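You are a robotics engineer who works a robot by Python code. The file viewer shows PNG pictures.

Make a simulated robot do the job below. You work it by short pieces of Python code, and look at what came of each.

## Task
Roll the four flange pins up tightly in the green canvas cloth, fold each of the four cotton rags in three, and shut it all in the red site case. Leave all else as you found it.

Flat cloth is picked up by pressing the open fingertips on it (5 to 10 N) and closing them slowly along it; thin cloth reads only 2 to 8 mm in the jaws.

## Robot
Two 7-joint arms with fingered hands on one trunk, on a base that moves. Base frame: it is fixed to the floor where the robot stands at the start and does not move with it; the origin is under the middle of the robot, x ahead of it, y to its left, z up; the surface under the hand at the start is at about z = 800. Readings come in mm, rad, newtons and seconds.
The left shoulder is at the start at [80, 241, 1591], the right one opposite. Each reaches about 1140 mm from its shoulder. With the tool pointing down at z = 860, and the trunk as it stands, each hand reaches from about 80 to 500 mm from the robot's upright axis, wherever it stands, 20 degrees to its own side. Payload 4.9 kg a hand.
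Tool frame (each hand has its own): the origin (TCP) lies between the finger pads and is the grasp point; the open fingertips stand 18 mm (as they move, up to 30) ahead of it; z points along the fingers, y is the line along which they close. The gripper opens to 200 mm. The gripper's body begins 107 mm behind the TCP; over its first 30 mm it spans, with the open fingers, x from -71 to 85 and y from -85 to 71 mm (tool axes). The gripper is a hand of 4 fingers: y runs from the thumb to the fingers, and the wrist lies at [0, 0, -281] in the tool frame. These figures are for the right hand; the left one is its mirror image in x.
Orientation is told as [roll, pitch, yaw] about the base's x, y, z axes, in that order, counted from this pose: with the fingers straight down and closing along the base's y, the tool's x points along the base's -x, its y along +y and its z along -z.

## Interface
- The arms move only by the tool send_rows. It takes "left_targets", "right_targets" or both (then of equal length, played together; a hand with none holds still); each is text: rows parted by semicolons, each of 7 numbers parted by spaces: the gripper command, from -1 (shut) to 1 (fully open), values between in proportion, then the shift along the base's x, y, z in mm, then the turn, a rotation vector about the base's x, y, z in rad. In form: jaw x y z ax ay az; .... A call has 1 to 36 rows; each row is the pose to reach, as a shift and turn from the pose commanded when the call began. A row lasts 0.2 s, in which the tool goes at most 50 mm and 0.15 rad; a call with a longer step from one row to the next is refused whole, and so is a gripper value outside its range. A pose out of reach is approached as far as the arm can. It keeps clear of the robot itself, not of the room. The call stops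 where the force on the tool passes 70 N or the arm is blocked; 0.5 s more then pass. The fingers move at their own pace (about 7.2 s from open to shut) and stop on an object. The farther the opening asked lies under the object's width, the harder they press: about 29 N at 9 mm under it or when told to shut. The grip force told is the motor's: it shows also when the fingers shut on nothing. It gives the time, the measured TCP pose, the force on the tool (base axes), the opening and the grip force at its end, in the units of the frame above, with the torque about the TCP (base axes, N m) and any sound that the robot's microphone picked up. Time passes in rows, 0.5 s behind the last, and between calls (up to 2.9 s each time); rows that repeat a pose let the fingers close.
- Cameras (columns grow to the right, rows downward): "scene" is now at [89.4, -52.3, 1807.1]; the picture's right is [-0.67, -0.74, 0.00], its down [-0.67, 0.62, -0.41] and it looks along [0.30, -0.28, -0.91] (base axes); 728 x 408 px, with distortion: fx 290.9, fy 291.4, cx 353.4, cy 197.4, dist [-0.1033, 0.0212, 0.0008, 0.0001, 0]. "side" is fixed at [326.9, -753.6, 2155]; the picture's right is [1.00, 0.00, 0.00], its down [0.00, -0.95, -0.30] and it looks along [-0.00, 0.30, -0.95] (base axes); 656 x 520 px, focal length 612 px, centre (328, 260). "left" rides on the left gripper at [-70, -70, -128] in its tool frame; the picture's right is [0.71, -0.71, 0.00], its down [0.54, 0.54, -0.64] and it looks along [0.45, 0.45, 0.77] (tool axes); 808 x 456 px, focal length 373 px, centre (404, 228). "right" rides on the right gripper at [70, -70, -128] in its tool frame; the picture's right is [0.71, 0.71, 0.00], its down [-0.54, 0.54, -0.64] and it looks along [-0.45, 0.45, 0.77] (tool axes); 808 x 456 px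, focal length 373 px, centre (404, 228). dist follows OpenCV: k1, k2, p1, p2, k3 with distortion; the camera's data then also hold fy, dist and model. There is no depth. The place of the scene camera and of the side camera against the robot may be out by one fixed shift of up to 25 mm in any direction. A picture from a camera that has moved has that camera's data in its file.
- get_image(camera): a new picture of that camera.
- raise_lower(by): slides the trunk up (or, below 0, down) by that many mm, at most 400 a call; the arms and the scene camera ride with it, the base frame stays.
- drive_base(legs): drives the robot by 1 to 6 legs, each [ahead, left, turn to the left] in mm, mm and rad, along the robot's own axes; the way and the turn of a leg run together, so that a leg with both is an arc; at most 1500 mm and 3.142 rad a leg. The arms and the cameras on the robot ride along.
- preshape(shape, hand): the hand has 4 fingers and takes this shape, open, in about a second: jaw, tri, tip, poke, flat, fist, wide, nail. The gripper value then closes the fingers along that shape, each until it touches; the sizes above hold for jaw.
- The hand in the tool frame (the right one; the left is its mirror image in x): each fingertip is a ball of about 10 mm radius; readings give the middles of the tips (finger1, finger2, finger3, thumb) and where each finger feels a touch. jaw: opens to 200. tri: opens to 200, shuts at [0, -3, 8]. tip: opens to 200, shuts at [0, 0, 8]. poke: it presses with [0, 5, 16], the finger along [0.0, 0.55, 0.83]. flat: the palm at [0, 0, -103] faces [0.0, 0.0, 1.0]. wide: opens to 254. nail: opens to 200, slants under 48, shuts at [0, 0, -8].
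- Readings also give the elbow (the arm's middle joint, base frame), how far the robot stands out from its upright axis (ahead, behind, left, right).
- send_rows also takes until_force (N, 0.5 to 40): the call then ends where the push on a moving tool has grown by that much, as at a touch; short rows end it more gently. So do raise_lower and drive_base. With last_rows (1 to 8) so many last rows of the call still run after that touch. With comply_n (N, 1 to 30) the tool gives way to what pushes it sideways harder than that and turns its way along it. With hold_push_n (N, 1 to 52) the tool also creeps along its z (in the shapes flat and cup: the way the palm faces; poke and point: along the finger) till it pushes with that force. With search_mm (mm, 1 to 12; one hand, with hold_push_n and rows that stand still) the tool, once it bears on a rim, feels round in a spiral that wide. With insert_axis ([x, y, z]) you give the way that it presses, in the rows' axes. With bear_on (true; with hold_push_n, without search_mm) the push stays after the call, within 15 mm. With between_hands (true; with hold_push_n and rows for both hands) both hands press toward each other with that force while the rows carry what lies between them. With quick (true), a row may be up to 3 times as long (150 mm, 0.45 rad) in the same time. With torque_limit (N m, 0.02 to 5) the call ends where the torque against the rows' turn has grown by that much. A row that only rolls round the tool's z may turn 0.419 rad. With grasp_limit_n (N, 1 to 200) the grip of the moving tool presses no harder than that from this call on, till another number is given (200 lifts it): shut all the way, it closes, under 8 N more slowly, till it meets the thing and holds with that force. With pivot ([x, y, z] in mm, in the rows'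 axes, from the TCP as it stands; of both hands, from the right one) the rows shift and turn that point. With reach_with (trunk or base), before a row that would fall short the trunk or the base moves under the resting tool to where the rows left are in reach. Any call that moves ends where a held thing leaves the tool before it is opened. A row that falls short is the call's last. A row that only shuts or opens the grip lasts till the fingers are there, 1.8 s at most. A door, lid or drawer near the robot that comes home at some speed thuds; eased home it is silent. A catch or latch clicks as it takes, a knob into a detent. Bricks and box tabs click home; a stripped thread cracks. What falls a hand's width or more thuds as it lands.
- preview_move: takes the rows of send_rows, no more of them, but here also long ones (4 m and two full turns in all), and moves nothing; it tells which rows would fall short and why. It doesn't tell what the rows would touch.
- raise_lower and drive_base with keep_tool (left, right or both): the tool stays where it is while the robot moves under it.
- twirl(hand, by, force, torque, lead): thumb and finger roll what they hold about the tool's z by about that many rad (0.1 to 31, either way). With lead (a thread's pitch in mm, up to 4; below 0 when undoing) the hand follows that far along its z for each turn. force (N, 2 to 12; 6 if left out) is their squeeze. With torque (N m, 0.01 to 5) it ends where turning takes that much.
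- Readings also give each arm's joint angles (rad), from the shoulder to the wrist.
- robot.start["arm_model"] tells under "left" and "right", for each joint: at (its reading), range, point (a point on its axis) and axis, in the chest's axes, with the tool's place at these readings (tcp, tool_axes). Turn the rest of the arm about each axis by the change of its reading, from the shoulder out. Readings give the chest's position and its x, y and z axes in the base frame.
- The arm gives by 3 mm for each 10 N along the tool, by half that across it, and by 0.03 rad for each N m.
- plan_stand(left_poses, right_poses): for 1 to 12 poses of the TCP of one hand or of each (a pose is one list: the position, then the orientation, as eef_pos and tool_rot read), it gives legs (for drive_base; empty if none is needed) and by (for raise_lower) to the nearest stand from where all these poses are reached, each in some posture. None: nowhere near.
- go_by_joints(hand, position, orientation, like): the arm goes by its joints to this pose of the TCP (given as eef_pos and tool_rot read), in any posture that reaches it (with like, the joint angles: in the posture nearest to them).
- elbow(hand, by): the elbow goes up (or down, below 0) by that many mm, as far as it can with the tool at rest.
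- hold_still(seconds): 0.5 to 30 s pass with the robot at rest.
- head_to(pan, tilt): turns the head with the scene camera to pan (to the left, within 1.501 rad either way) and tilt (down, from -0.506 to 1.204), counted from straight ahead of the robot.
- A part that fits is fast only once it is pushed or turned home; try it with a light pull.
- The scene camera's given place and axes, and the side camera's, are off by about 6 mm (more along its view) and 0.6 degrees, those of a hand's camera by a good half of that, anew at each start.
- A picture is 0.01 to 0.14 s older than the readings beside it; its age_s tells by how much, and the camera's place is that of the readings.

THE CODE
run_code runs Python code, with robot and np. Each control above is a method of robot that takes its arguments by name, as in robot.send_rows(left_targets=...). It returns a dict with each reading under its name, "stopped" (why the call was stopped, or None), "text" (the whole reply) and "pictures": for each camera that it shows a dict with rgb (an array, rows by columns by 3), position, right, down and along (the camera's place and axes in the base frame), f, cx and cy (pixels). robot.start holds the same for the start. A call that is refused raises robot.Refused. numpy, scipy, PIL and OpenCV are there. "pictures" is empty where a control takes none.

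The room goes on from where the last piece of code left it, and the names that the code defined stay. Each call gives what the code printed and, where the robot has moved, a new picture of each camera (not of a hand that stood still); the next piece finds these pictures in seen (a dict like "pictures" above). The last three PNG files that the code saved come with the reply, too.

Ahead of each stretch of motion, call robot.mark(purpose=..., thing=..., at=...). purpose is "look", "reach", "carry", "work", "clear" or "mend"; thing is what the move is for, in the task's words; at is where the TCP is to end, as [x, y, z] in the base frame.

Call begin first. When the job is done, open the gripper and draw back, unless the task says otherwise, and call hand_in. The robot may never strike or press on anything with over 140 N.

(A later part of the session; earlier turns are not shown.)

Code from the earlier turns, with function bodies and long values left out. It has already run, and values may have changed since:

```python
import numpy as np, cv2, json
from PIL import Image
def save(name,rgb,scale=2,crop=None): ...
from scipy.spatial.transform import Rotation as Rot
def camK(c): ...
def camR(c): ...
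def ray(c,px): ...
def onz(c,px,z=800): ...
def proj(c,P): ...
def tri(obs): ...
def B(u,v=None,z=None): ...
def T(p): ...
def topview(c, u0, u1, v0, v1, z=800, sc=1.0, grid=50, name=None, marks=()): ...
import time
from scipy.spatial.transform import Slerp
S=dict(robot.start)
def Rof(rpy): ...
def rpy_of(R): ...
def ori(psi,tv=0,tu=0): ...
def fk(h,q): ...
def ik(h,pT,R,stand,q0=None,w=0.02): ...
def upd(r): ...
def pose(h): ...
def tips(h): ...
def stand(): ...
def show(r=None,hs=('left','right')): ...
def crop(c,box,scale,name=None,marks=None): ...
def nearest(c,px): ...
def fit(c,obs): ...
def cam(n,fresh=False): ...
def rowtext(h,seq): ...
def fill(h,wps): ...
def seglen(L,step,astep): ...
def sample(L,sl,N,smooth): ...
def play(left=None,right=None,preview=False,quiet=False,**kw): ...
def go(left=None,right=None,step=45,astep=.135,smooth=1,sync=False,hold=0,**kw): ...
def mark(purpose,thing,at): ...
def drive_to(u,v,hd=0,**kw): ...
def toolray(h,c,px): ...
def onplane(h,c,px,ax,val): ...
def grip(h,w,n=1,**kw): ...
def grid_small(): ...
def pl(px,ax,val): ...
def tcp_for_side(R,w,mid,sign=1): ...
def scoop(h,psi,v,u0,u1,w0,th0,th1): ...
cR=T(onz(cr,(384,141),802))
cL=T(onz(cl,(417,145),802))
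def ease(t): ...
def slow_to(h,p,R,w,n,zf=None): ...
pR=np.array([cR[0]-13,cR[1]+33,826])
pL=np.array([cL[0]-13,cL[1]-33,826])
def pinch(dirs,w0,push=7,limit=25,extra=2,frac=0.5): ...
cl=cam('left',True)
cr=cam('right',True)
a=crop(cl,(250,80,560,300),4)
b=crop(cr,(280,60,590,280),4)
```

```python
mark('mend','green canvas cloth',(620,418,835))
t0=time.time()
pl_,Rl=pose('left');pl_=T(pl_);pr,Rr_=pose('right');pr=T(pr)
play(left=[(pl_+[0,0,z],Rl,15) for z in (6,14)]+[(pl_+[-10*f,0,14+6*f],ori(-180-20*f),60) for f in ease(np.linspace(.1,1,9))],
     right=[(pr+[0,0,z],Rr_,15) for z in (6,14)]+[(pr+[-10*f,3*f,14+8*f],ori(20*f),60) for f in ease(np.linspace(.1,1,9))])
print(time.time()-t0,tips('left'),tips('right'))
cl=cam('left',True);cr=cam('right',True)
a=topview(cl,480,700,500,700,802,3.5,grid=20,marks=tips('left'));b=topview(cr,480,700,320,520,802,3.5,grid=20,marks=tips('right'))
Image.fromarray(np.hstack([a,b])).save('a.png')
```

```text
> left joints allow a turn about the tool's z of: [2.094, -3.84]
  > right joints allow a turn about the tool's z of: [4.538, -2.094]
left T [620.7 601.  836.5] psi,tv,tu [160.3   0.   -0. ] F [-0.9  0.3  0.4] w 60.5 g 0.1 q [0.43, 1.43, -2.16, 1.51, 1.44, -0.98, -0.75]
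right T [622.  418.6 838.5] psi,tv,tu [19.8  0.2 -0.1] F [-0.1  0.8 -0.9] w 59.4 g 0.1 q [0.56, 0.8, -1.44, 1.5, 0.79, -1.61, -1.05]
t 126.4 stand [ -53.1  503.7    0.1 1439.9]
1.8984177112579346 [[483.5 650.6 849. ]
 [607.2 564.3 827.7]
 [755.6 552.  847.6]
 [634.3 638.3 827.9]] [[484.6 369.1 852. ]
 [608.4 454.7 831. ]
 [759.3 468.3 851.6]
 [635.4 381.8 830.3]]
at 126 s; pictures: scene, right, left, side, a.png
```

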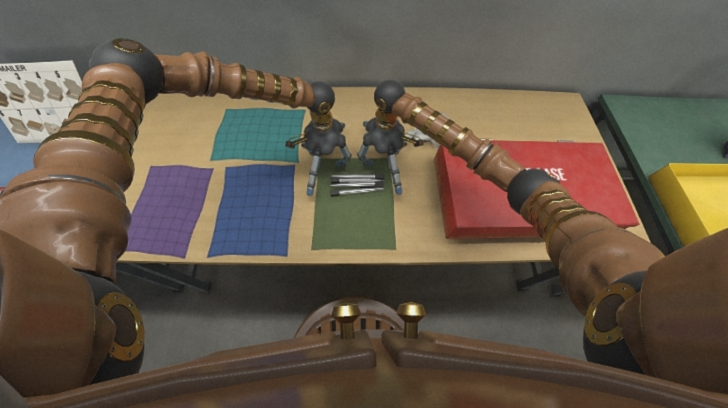

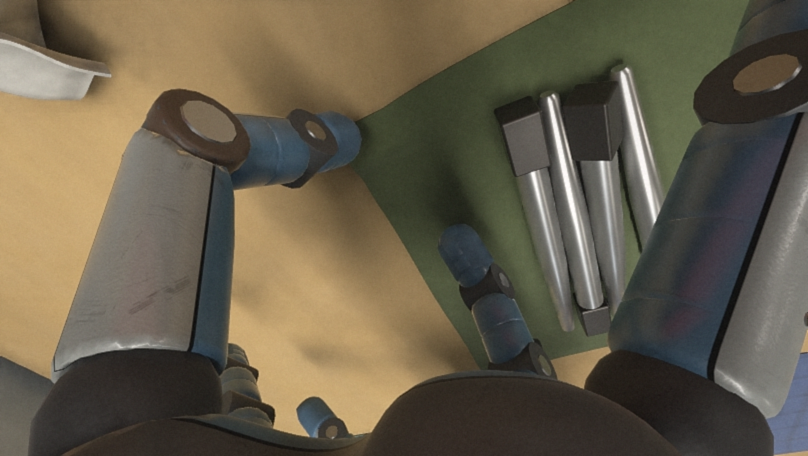

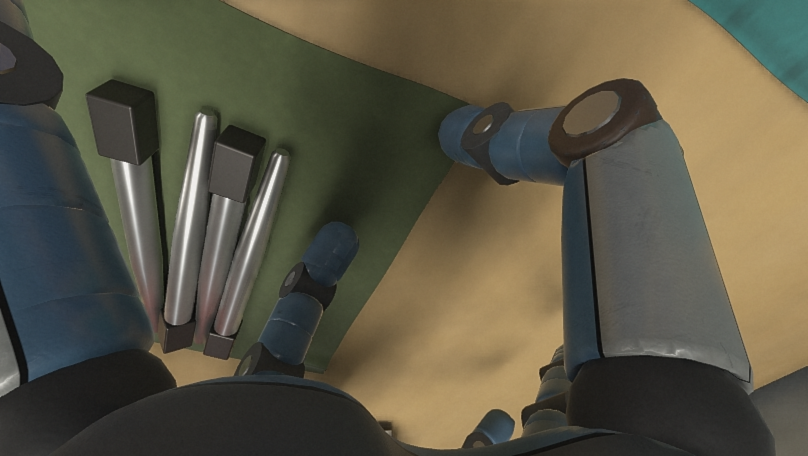

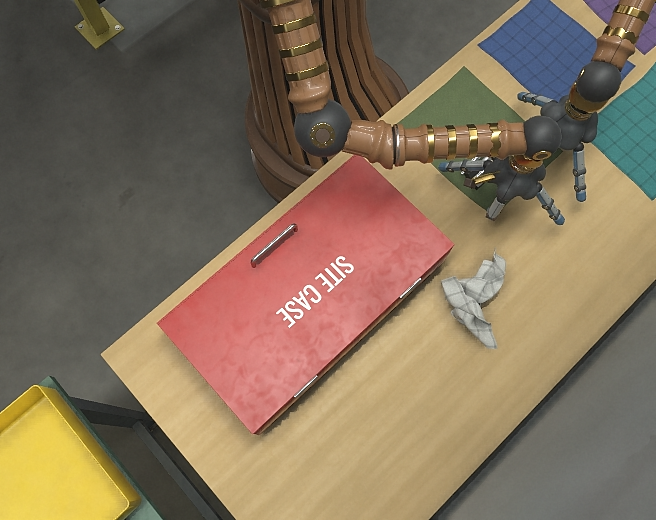

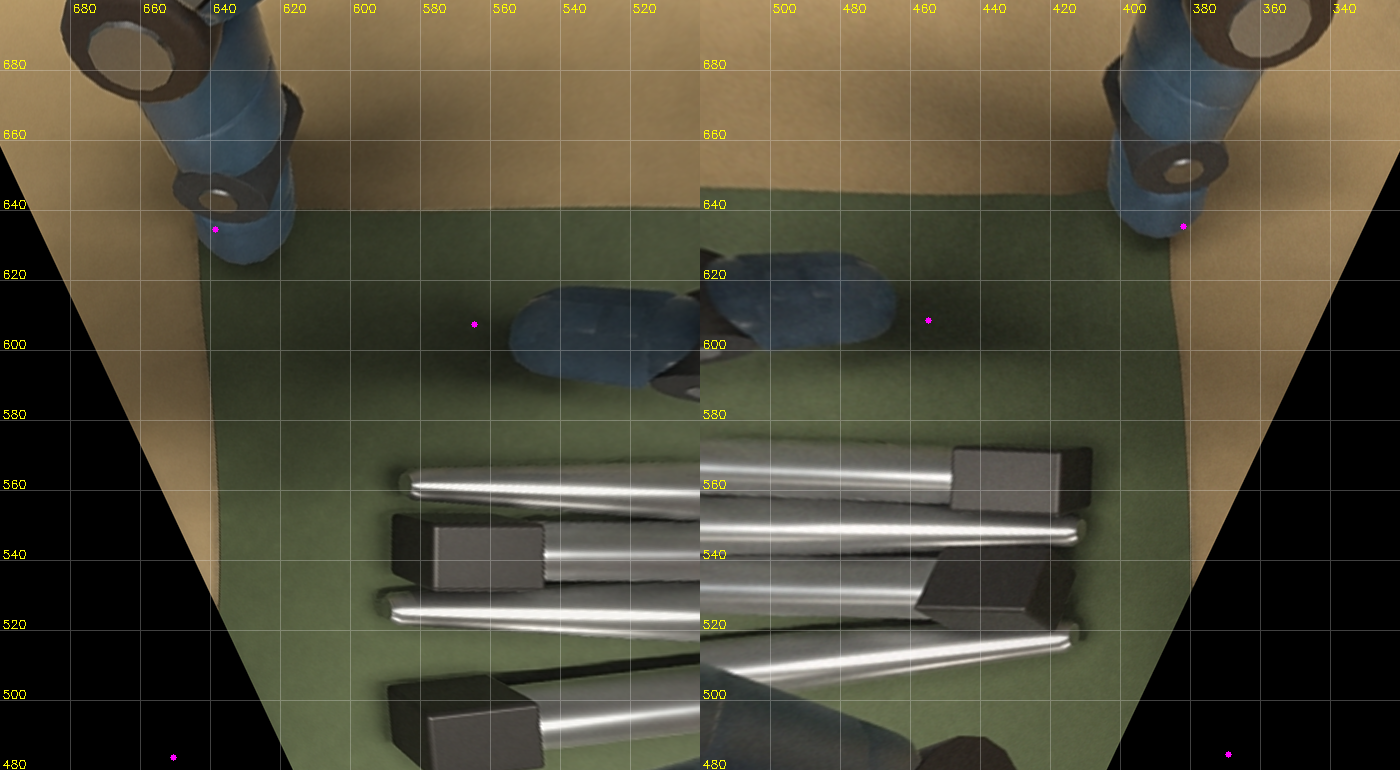

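```python
mark('reach','green canvas cloth',(619,434,820))
pR=np.array([619.,434,826])
go(right=[(pR+[0,0,6],ori(20),60),(pR,ori(20),60)],left=[((617,625,838),ori(-200),60)],step=12,quiet=True)
play(right=[(pR-[0,0,4],ori(20),60)]*4,hold_push_n=9,quiet=True)
print(tips('right'),T(S['right_force']))
mark('work','green canvas cloth',(614,448,819))
p,R=pose('right');p=T(p);d=np.array([-.34,.94,0])
t0=time.time()
r=play(right=[(p+d*15*min(1,(i+1)/11),R,0) for i in range(16)],hold_push_n=9,grasp_limit_n=7)
print(time.time()-t0,S['right_fingertips'])
crop(cam('right',True),(250,40,600,300),4,'a.png');
```

```text
[[481.5 384.8 831.8]
 [605.7 470.  811.6]
 [756.4 483.4 833.4]
 [632.5 397.1 811.3]] [-1.1  0.5  9.9]
  > left_mean force: [-1.01, 1.15, -1.16]
  > right_mean force: [0.2, -0.24, 9.26]
  > right joints allow a turn about the tool's z of: [4.538, -2.269]
right T [613.9 448.2 819.9] psi,tv,tu [19.8 -0.3 -0. ] F [0.4 0.4 8.9] w 0.0 g 7.4 q [0.51, 0.78, -1.44, 1.47, 0.76, -1.58, -1.02]
t 132.8 stand [ -53.1  503.7    0.1 1439.9]
5.240668058395386 [[120.4, -0.5, 4.8], [0.5, 12.6, 7.7], [-127.9, -0.4, 0.7], [1.1, -6.0, 7.8]]
at 133 s; pictures: scene, right, left, side, a.png
```

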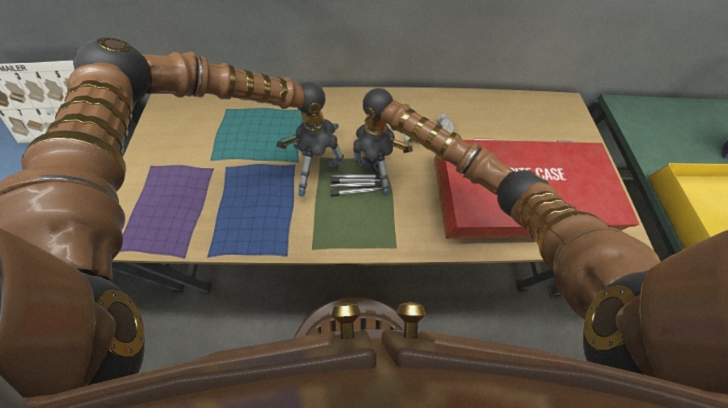

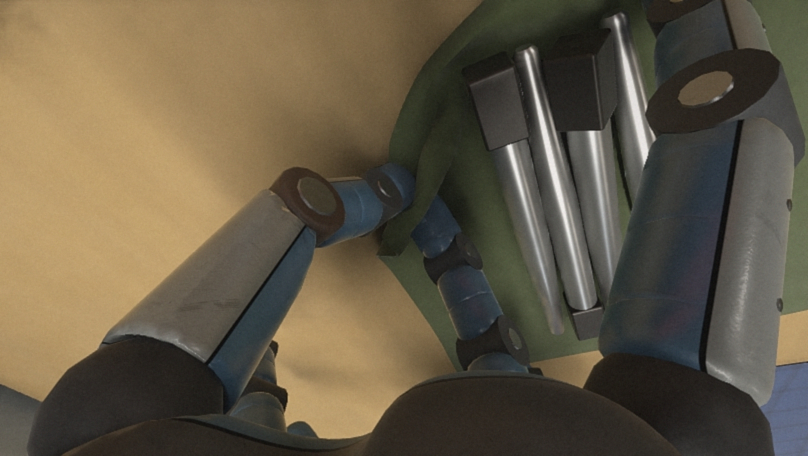

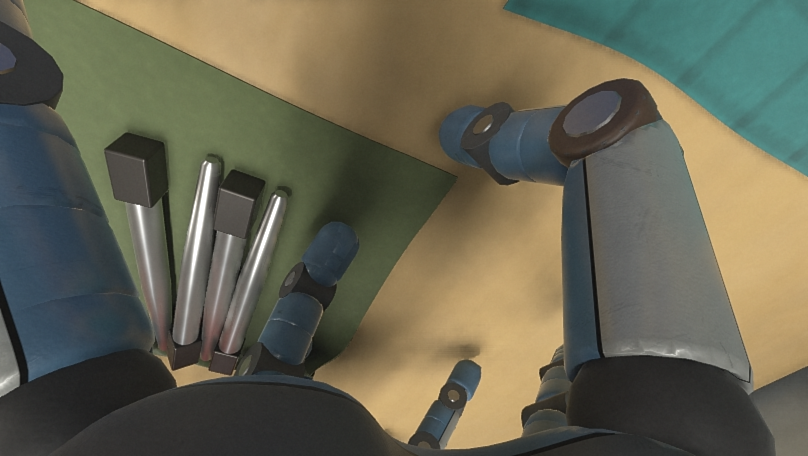

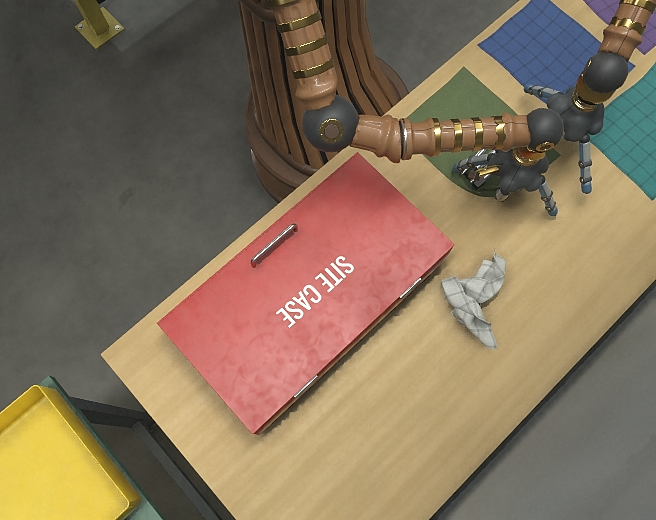

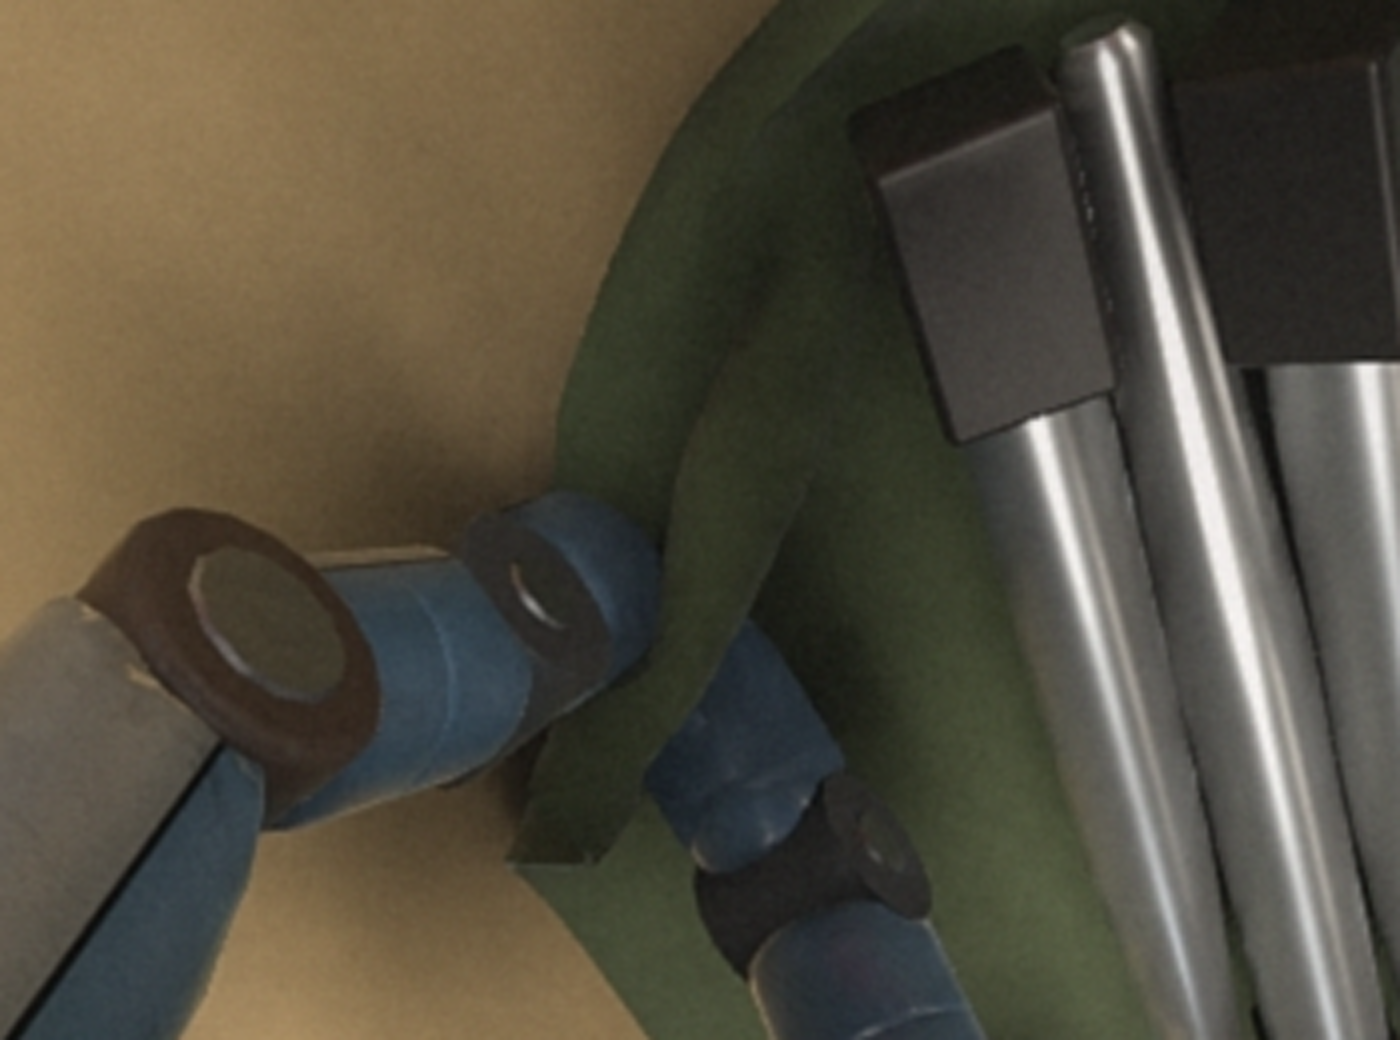

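```python
cl=cam('left',True);cL=T(onz(cl,(457,177),801));print(cL)
d=np.array([-.34,-.94,0]);pL=cL+[-10,-9,0]+d*38;pL[2]=826;print(pL)
mark('reach','green canvas cloth',pL)
go(right=[((612,447,836),ori(20,0,8),0),((611,446,843),ori(20,0,15),0)],left=[((616,612,838),None,56),(pL+[0,0,5],None,56),(pL,None,56)],step=12,quiet=True)
play(left=[(pL-[0,0,4],ori(-200),56)]*4,hold_push_n=9,quiet=True)
print(tips('left'),T(S['left_force']))
mark('work','green canvas cloth',pL+d*12)
p,R=pose('left');p=T(p)
r=play(left=[(p+d*12*min(1,(i+1)/11),R,0) for i in range(15)],hold_push_n=9,grasp_limit_n=7)
print(S['left_fingertips'])
```

```text
[643.  631.2 801. ]
[620.1 586.4 826. ]
[[484.1 636.8 832.1]
 [607.6 550.1 811.8]
 [757.6 535.7 832.6]
 [633.3 621.4 812.5]] [-4.2  1.1 10.5]
  > left_mean force: [-0.41, 0.95, 6.24]
  > right_mean force: [1.82, 1.32, -2.19]
  > left joints allow a turn about the tool's z of: [2.269, -4.363]
left T [617.  574.5 817.2] psi,tv,tu [159.8  -0.1  -0.1] F [-1.4 -0.9  6.7] w 10.7 g 6.5 q [0.38, 1.38, -2.15, 1.46, 1.41, -0.98, -0.74]
t 139.1 stand [ -53.1  503.7    0.1 1439.9]
[[-126.8, 0.2, 0.1], [0.1, 20.6, 6.1], [127.3, -0.8, 1.1], [0.3, 1.2, 5.7]]
at 139 s; pictures: scene, right, left, side
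```

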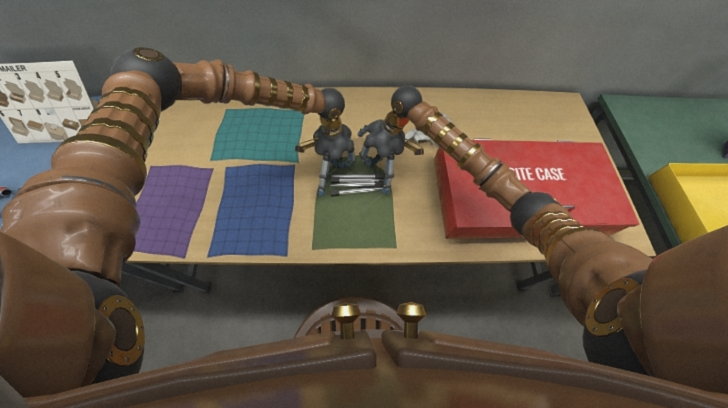

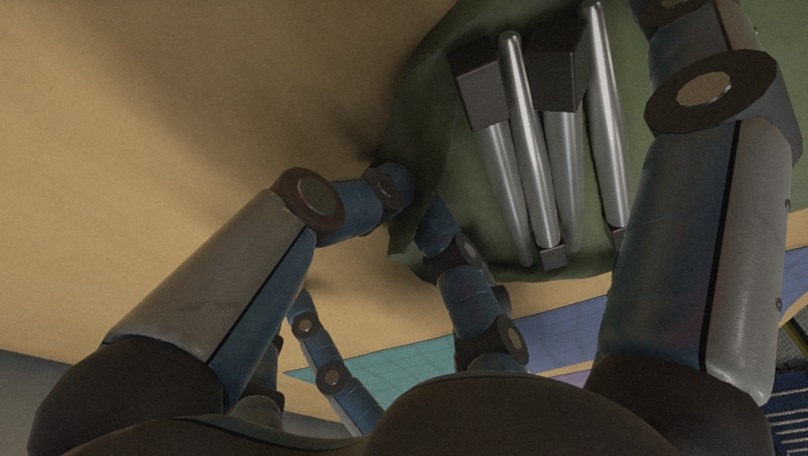

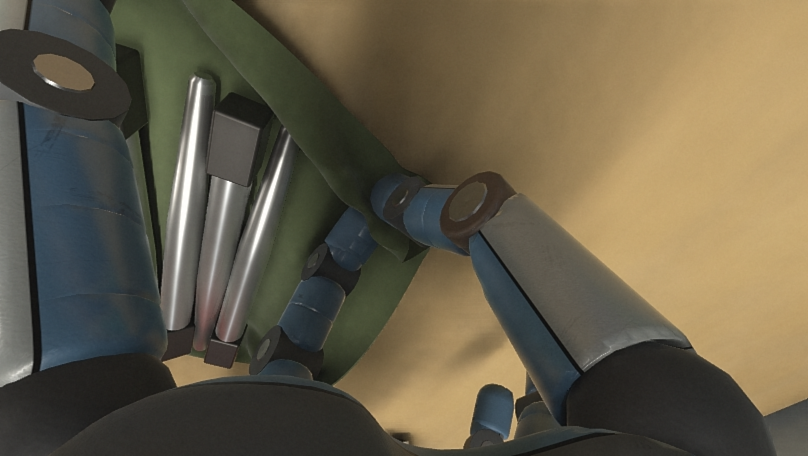

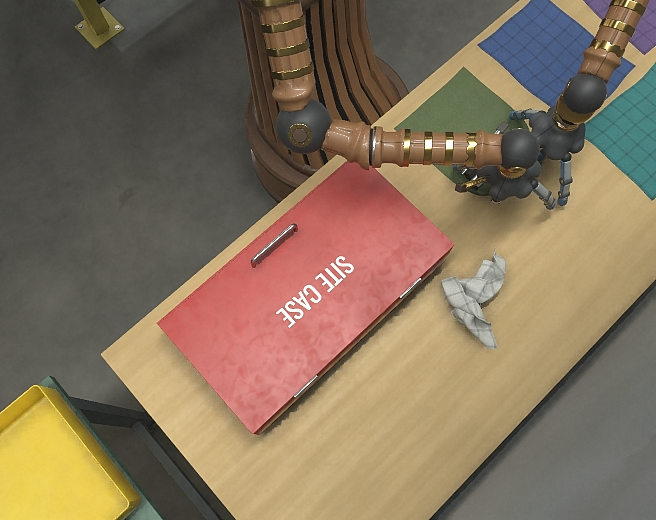

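```python
mark('work','green canvas cloth',(545,436,862))
go(left=[((612,577,835),ori(-200,0,-3),0),((590,583,858),ori(-198,0,-6),0),((560,585,865),ori(-195,0,-6),0),((540,585,861),ori(-195,0,-6),0)],
   right=[((608,444,846),ori(20,0,12),0),((588,438,858),ori(18,0,8),0),((558,436,865),ori(15,0,6),0),((538,436,861),ori(15,0,6),0)],step=12,sync=True)
print(S['left_fingertips'],S['right_fingertips'])
crop(cam('scene',True),(280,100,430,260),7,'a.png');
```

```text
> left joints allow a turn about the tool's z of: [2.443, -4.189]
  > right joints allow a turn about the tool's z of: [4.363, -2.443]
left T [539.7 585.2 857.9] psi,tv,tu [165.   -0.3  -5.9] F [-0.9 -2.4 -1.6] w 10.5 g 7.0 q [0.55, 1.44, -2.16, 1.79, 1.3, -0.93, -0.48]
right T [538.3 436.4 861.6] psi,tv,tu [14.8  0.1  6.2] F [ 0.9  3.4 -1.2] w 0.0 g 7.1 q [0.76, 0.66, -1.51, 1.79, 0.74, -1.69, -0.92]
t 142.4 stand [ -53.1  503.7    0.1 1440.3]
[[-115.9, 0.4, 6.3], [0.1, 20.6, 6.1], [115.6, 0.6, 5.5], [0.3, 1.2, 5.7]] [[117.0, -0.2, 6.0], [0.6, 12.2, 8.4], [-115.1, -0.5, 5.9], [1.1, -6.0, 7.8]]
at 142 s; pictures: scene, right, left, side, a.png
```

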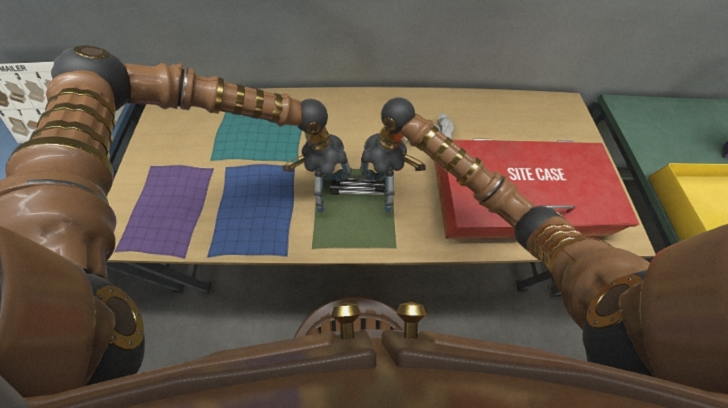

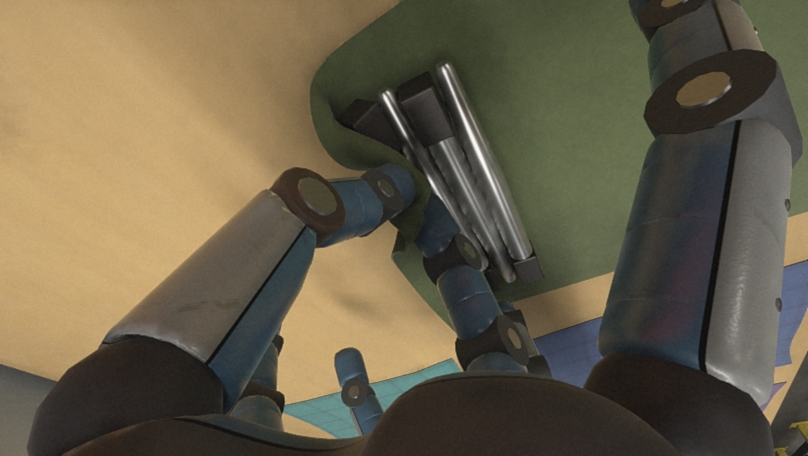

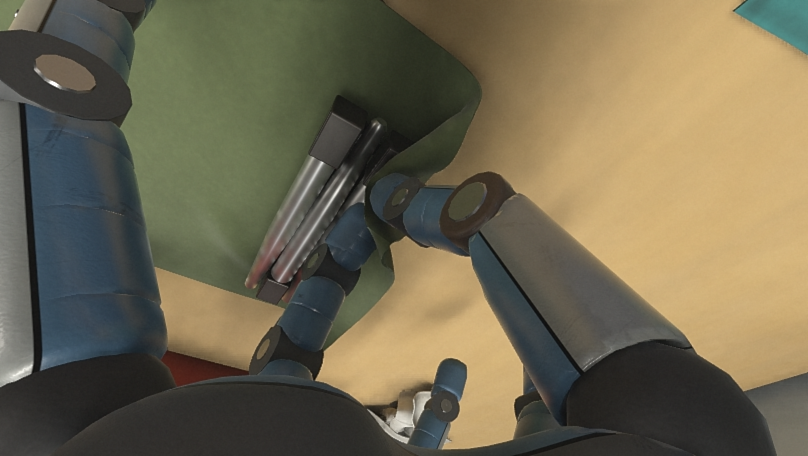

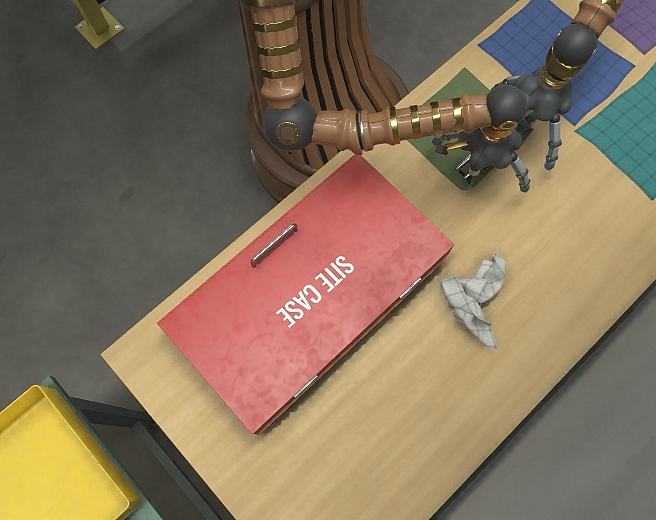

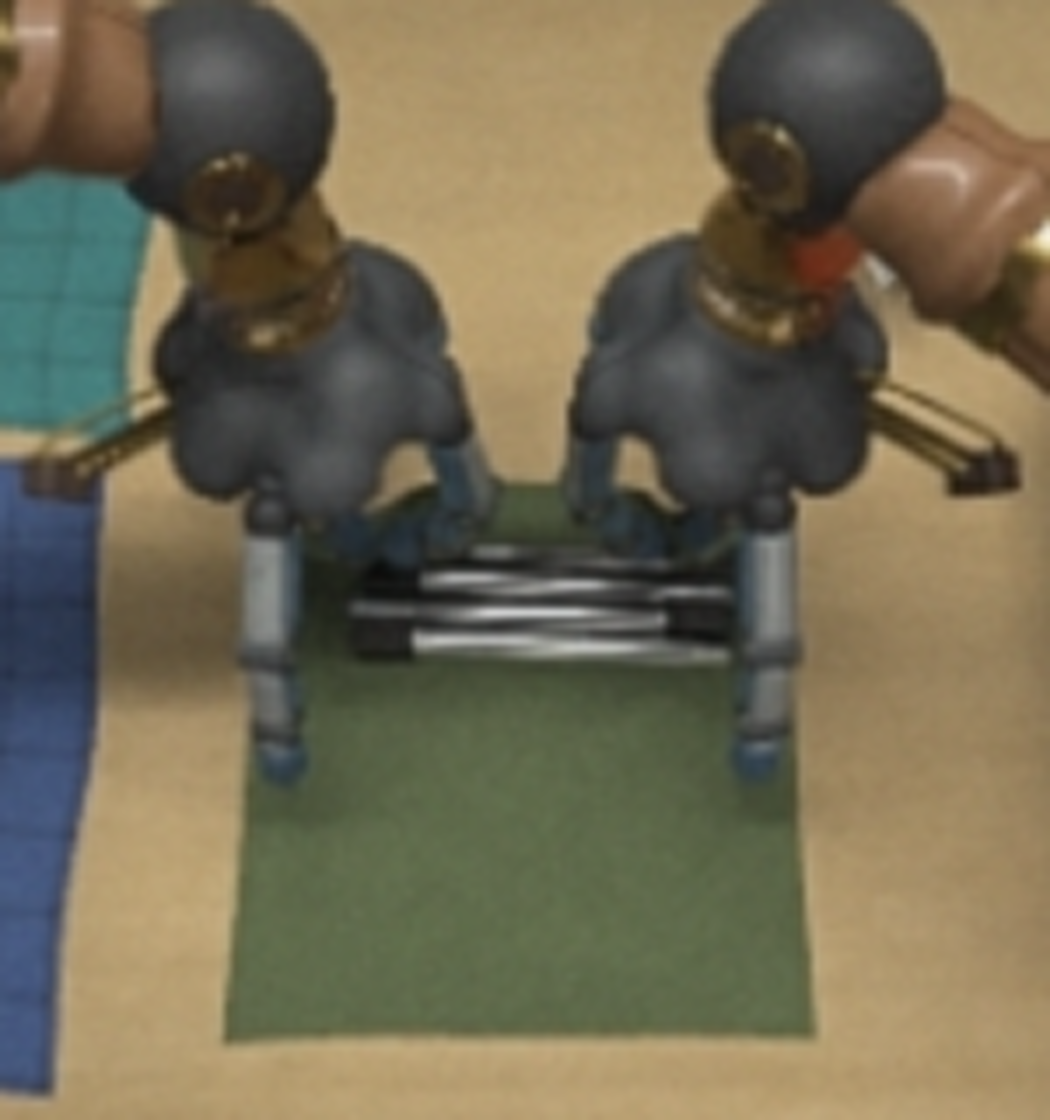

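```python
cr=cam('right',True)
print([T(onz(cr,px,808)) for px in ((447,68),(420,100),(386,93),(365,120),(532,268))])
mark('work','green canvas cloth',(485,438,848))
go(left=[((512,583,855),ori(-190,-3,-6),0),((486,583,846),ori(-186,-5,-6),0)],
   right=[((510,438,857),ori(10,-3,6),0),((485,438,848),ori(6,-5,6),0)],step=12,sync=True)
print(S['left_fingertips'],S['right_fingertips'])
crop(cam('scene',True),(280,110,430,260),7,'a.png');
crop(cam('side',True),(400,90,540,220),8,'b.png');
```

```text
[array([498.6, 413.3, 808. ]), array([516.6, 420.5, 808. ]), array([528.9, 408.8, 808. ]), array([545.4, 415.2, 808. ]), array([508. , 583.9, 808. ])]
  > left joints allow a turn about the tool's z of: [3.142, -4.189]
  > right joints allow a turn about the tool's z of: [4.189, -3.316]
left T [485.8 583.4 845.8] psi,tv,tu [174.   -4.8  -5.8] F [-1.  -0.8 -0.6] w 10.5 g 6.5 q [0.6, 1.4, -2.21, 1.96, 1.02, -0.97, -0.09]
right T [485.3 438.2 848.2] psi,tv,tu [ 6.2 -4.8  6. ] F [ 1.8  2.  -1.1] w 0.0 g 6.9 q [0.97, 0.55, -1.7, 1.96, 0.56, -1.7, -0.76]
t 144.2 stand [ -53.1  503.7    0.1 1439.5]
[[-115.9, 0.4, 6.3], [-0.6, 20.1, 5.4], [115.6, 0.6, 5.5], [0.3, 1.2, 5.7]] [[117.0, -0.2, 6.0], [0.6, 12.2, 8.4], [-115.1, -0.5, 5.9], [1.1, -6.0, 7.8]]
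at 144 s; pictures: scene, right, left, side, a.png, b.png
```

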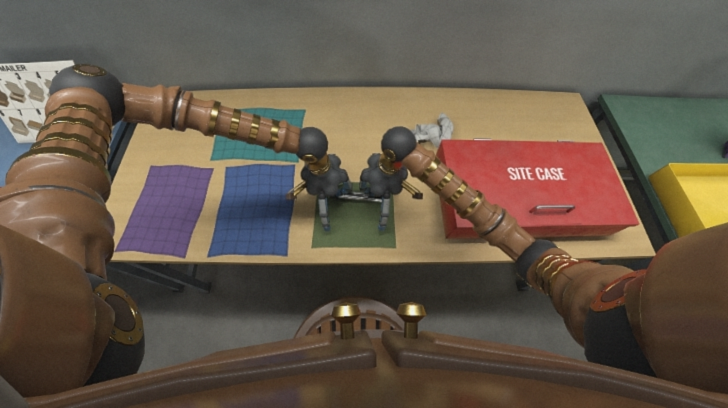

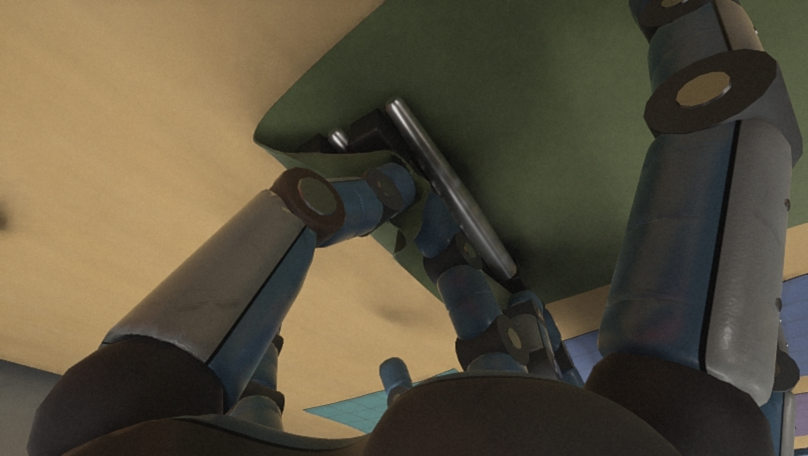

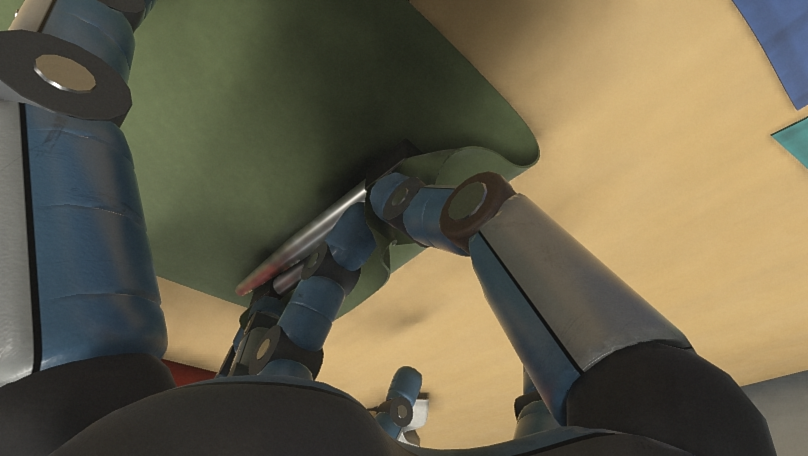

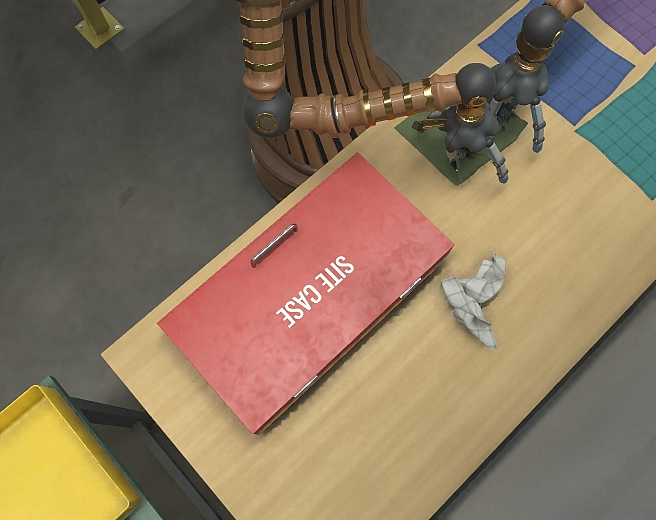

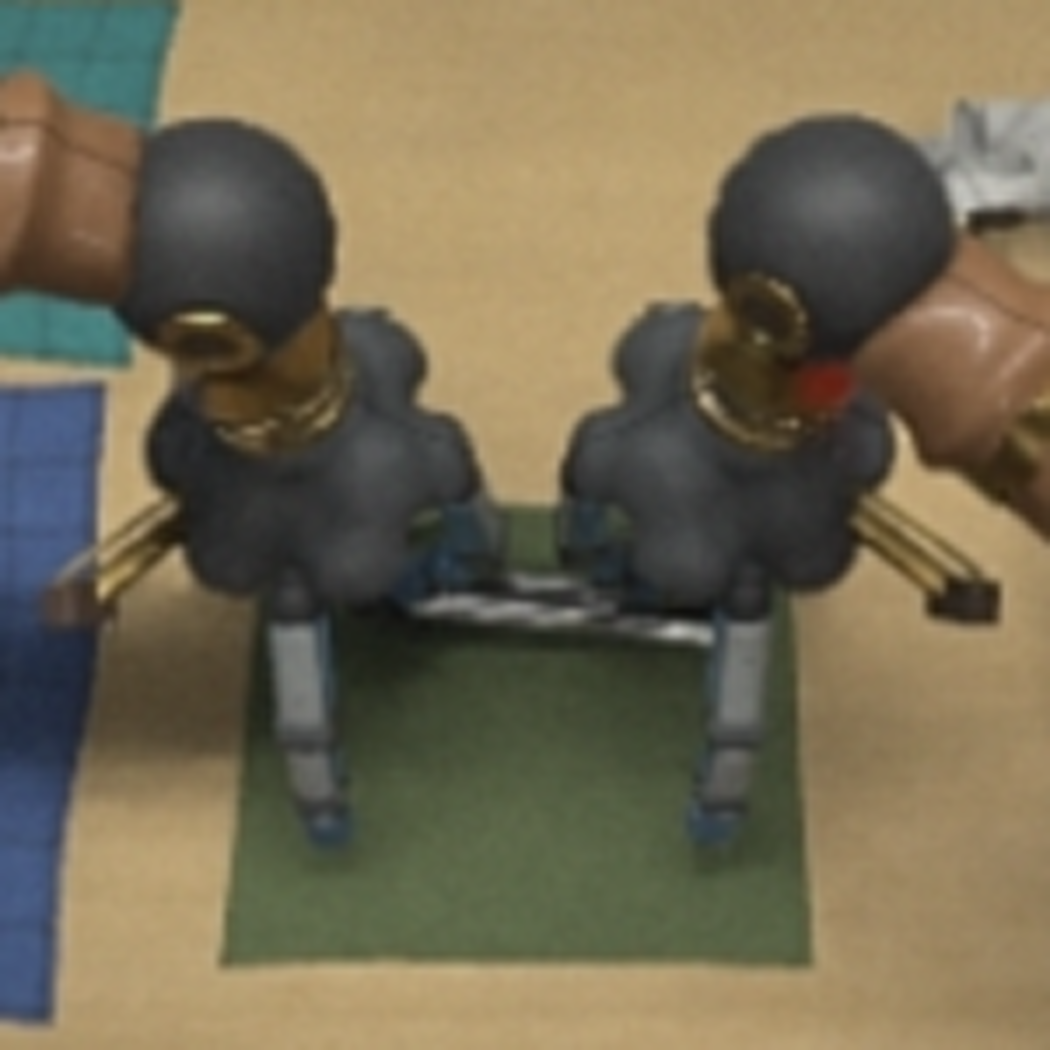

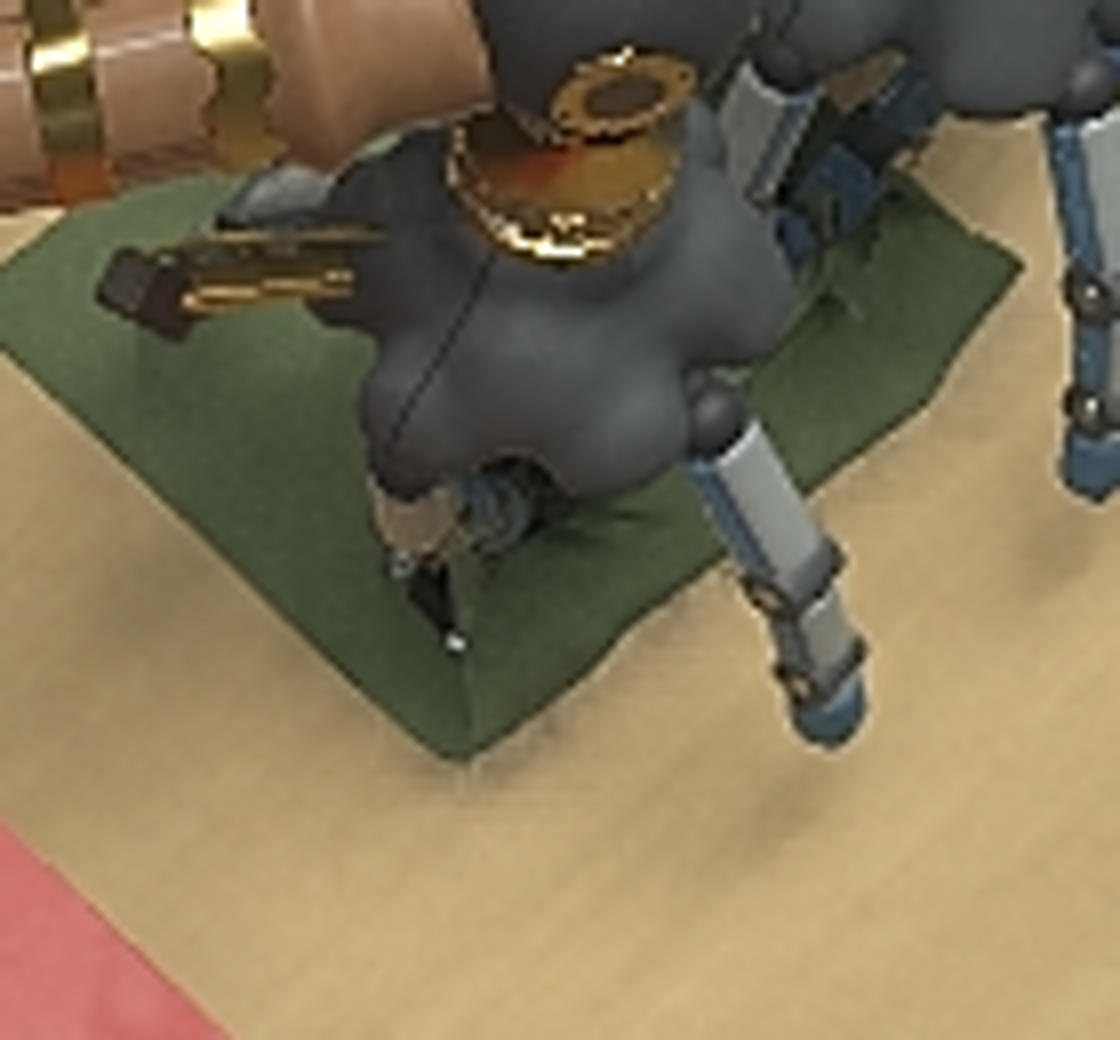

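```python
cr=cam('right',True);cl=cam('left',True)
print('P3 tip',T(onz(cr,(393,102),806)),'P3 left',T(onz(cr,(512,272),810)),'P2tip',T(onz(cr,(336,137),812)))
print('L: P3 tip',T(onz(cl,(241,290),806)),T(onz(cl,(362,190),810)),T(onz(cl,(408,143),802)))
print('fold',T(onz(cr,(254,135),805)),T(onz(cl,(540,152),805)))
a=topview(cl,400,600,480,680,808,3.5,grid=20,marks=tips('left'));b=topview(cr,400,600,340,540,808,3.5,grid=20,marks=tips('right'))
Image.fromarray(np.hstack([a,b])).save('a.png')
topview(cam('side',True),280,600,340,680,810,3,grid=20,name='b.png');
```

```text
P3 tip [471.3 413.  806. ] P3 left [488.7 561.3 810. ] P2tip [501.5 407.1 812. ]
L: P3 tip [467.7 410.4 806. ] [479.5 553.1 810. ] [483.1 587.5 802. ]
fold [536.1 383.6 805. ] [536.8 626.9 805. ]
at 144 s; pictures: a.png, b.png
```

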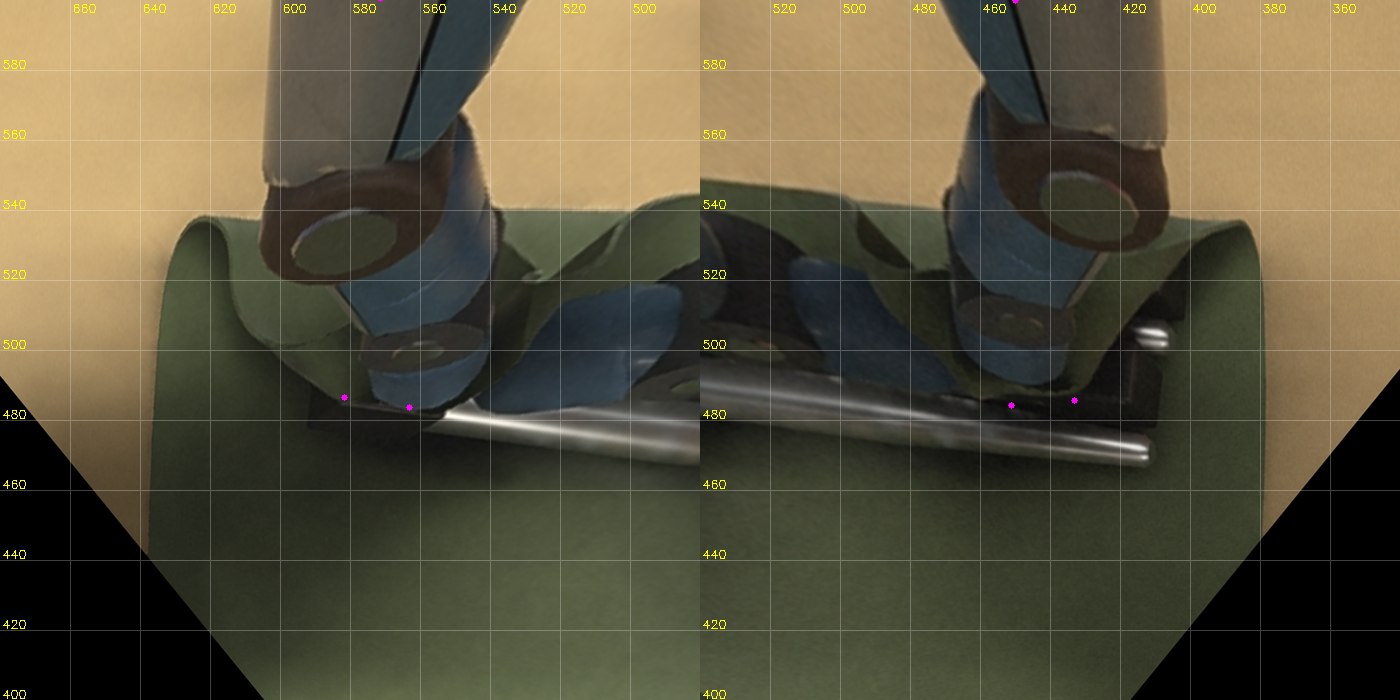

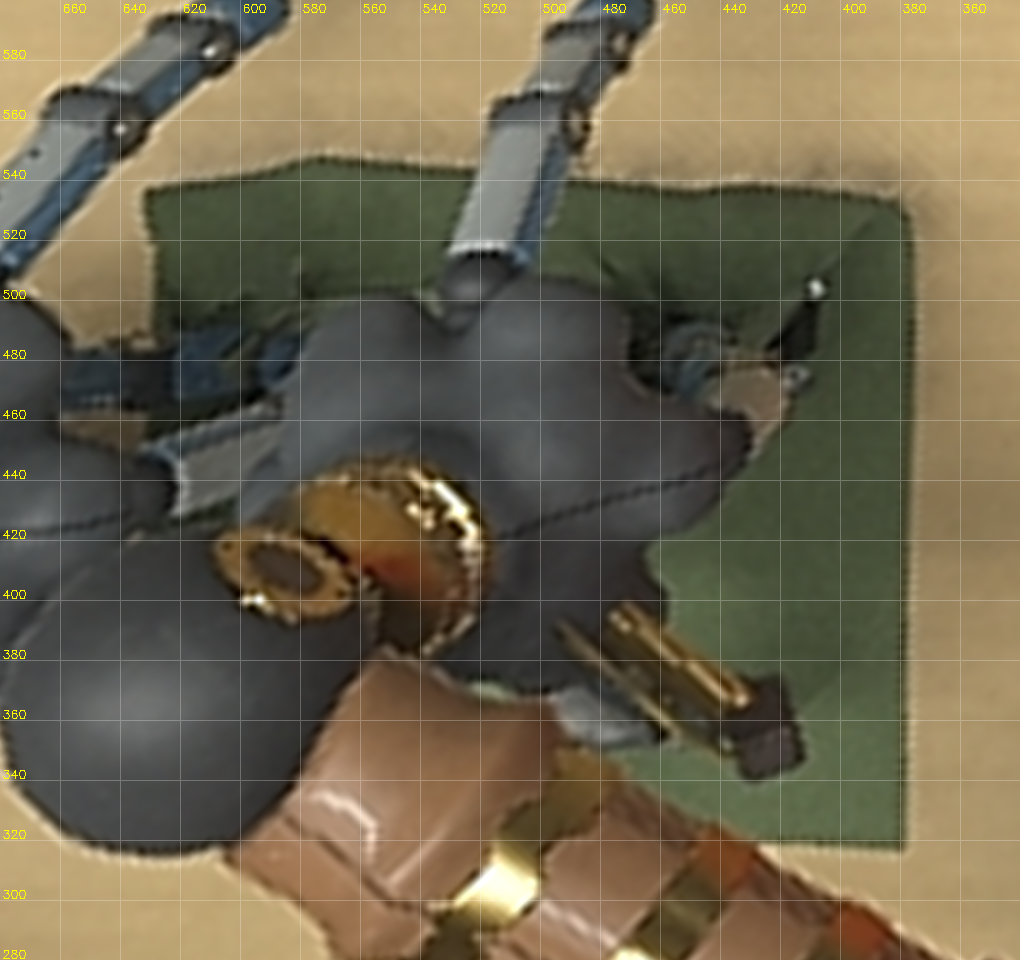

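```python
mark('work','green canvas cloth',(462,438,834))
go(left=[((468,584,840),ori(-184,-2,-4),0),((456,585,832),ori(-183,0,-3),0)],
   right=[((474,437,842),ori(4,-2,4),0),((464,436,834),ori(3,0,3),0)],step=8,sync=True)
mark('clear','green canvas cloth',(455,410,880))
pl_,Rl=pose('left');pl_=T(pl_);pr,Rr_=pose('right');pr=T(pr)
fs=np.linspace(0,1,7)
play(left=[(pl_+[0,20*f,2*f],Rl,40) for f in fs]+[(pl_+[-2,26,12],Rl,45),(pl_+[-4,34,30],Rl,45),(pl_+[-4,40,45],Rl,45)],
     right=[(pr+[0,-20*f,2*f],Rr_,40) for f in fs]+[(pr+[-2,-26,12],Rr_,45),(pr+[-4,-34,30],Rr_,45),(pr+[-4,-40,45],Rr_,45)])
crop(cam('scene',True),(280,130,430,260),7,'a.png');
```

```text
> left joints allow a turn about the tool's z of: [3.142, -4.189]
  > right joints allow a turn about the tool's z of: [4.189, -3.142]
left T [455.4 584.2 833. ] psi,tv,tu [176.8   0.2  -3.2] F [-1.  -2.9  0.5] w 10.5 g 7.4 q [0.58, 1.37, -2.21, 1.95, 1.1, -1.02, -0.07]
right T [463.5 436.9 835.2] psi,tv,tu [ 3.1 -0.4  3. ] F [1.1 3.5 5.4] w 0.0 g 6.7 q [0.94, 0.52, -1.69, 1.93, 0.56, -1.77, -0.7]
t 146.1 stand [ -53.1  503.7    0.1 1439.6]
  > left joints allow a turn about the tool's z of: [3.142, -4.014]
  > right joints allow a turn about the tool's z of: [4.014, -3.142]
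left T [451.4 625.4 877.5] psi,tv,tu [176.9   0.2  -3. ] F [-1.9  0.4  0.3] w 43.7 g 0.1 q [0.68, 1.46, -2.2, 2.06, 1.14, -1.03, -0.1]
right T [460.1 396.1 878.6] psi,tv,tu [ 3.  -0.3  2.8] F [-1.   1.  -1.6] w 43.3 g 0.1 q [1.02, 0.62, -1.72, 2.04, 0.67, -1.82, -0.67]
t 150.8 stand [ -53.1  503.7    0.1 1439.9]
at 151 s; pictures: scene, right, left, side, a.png
```

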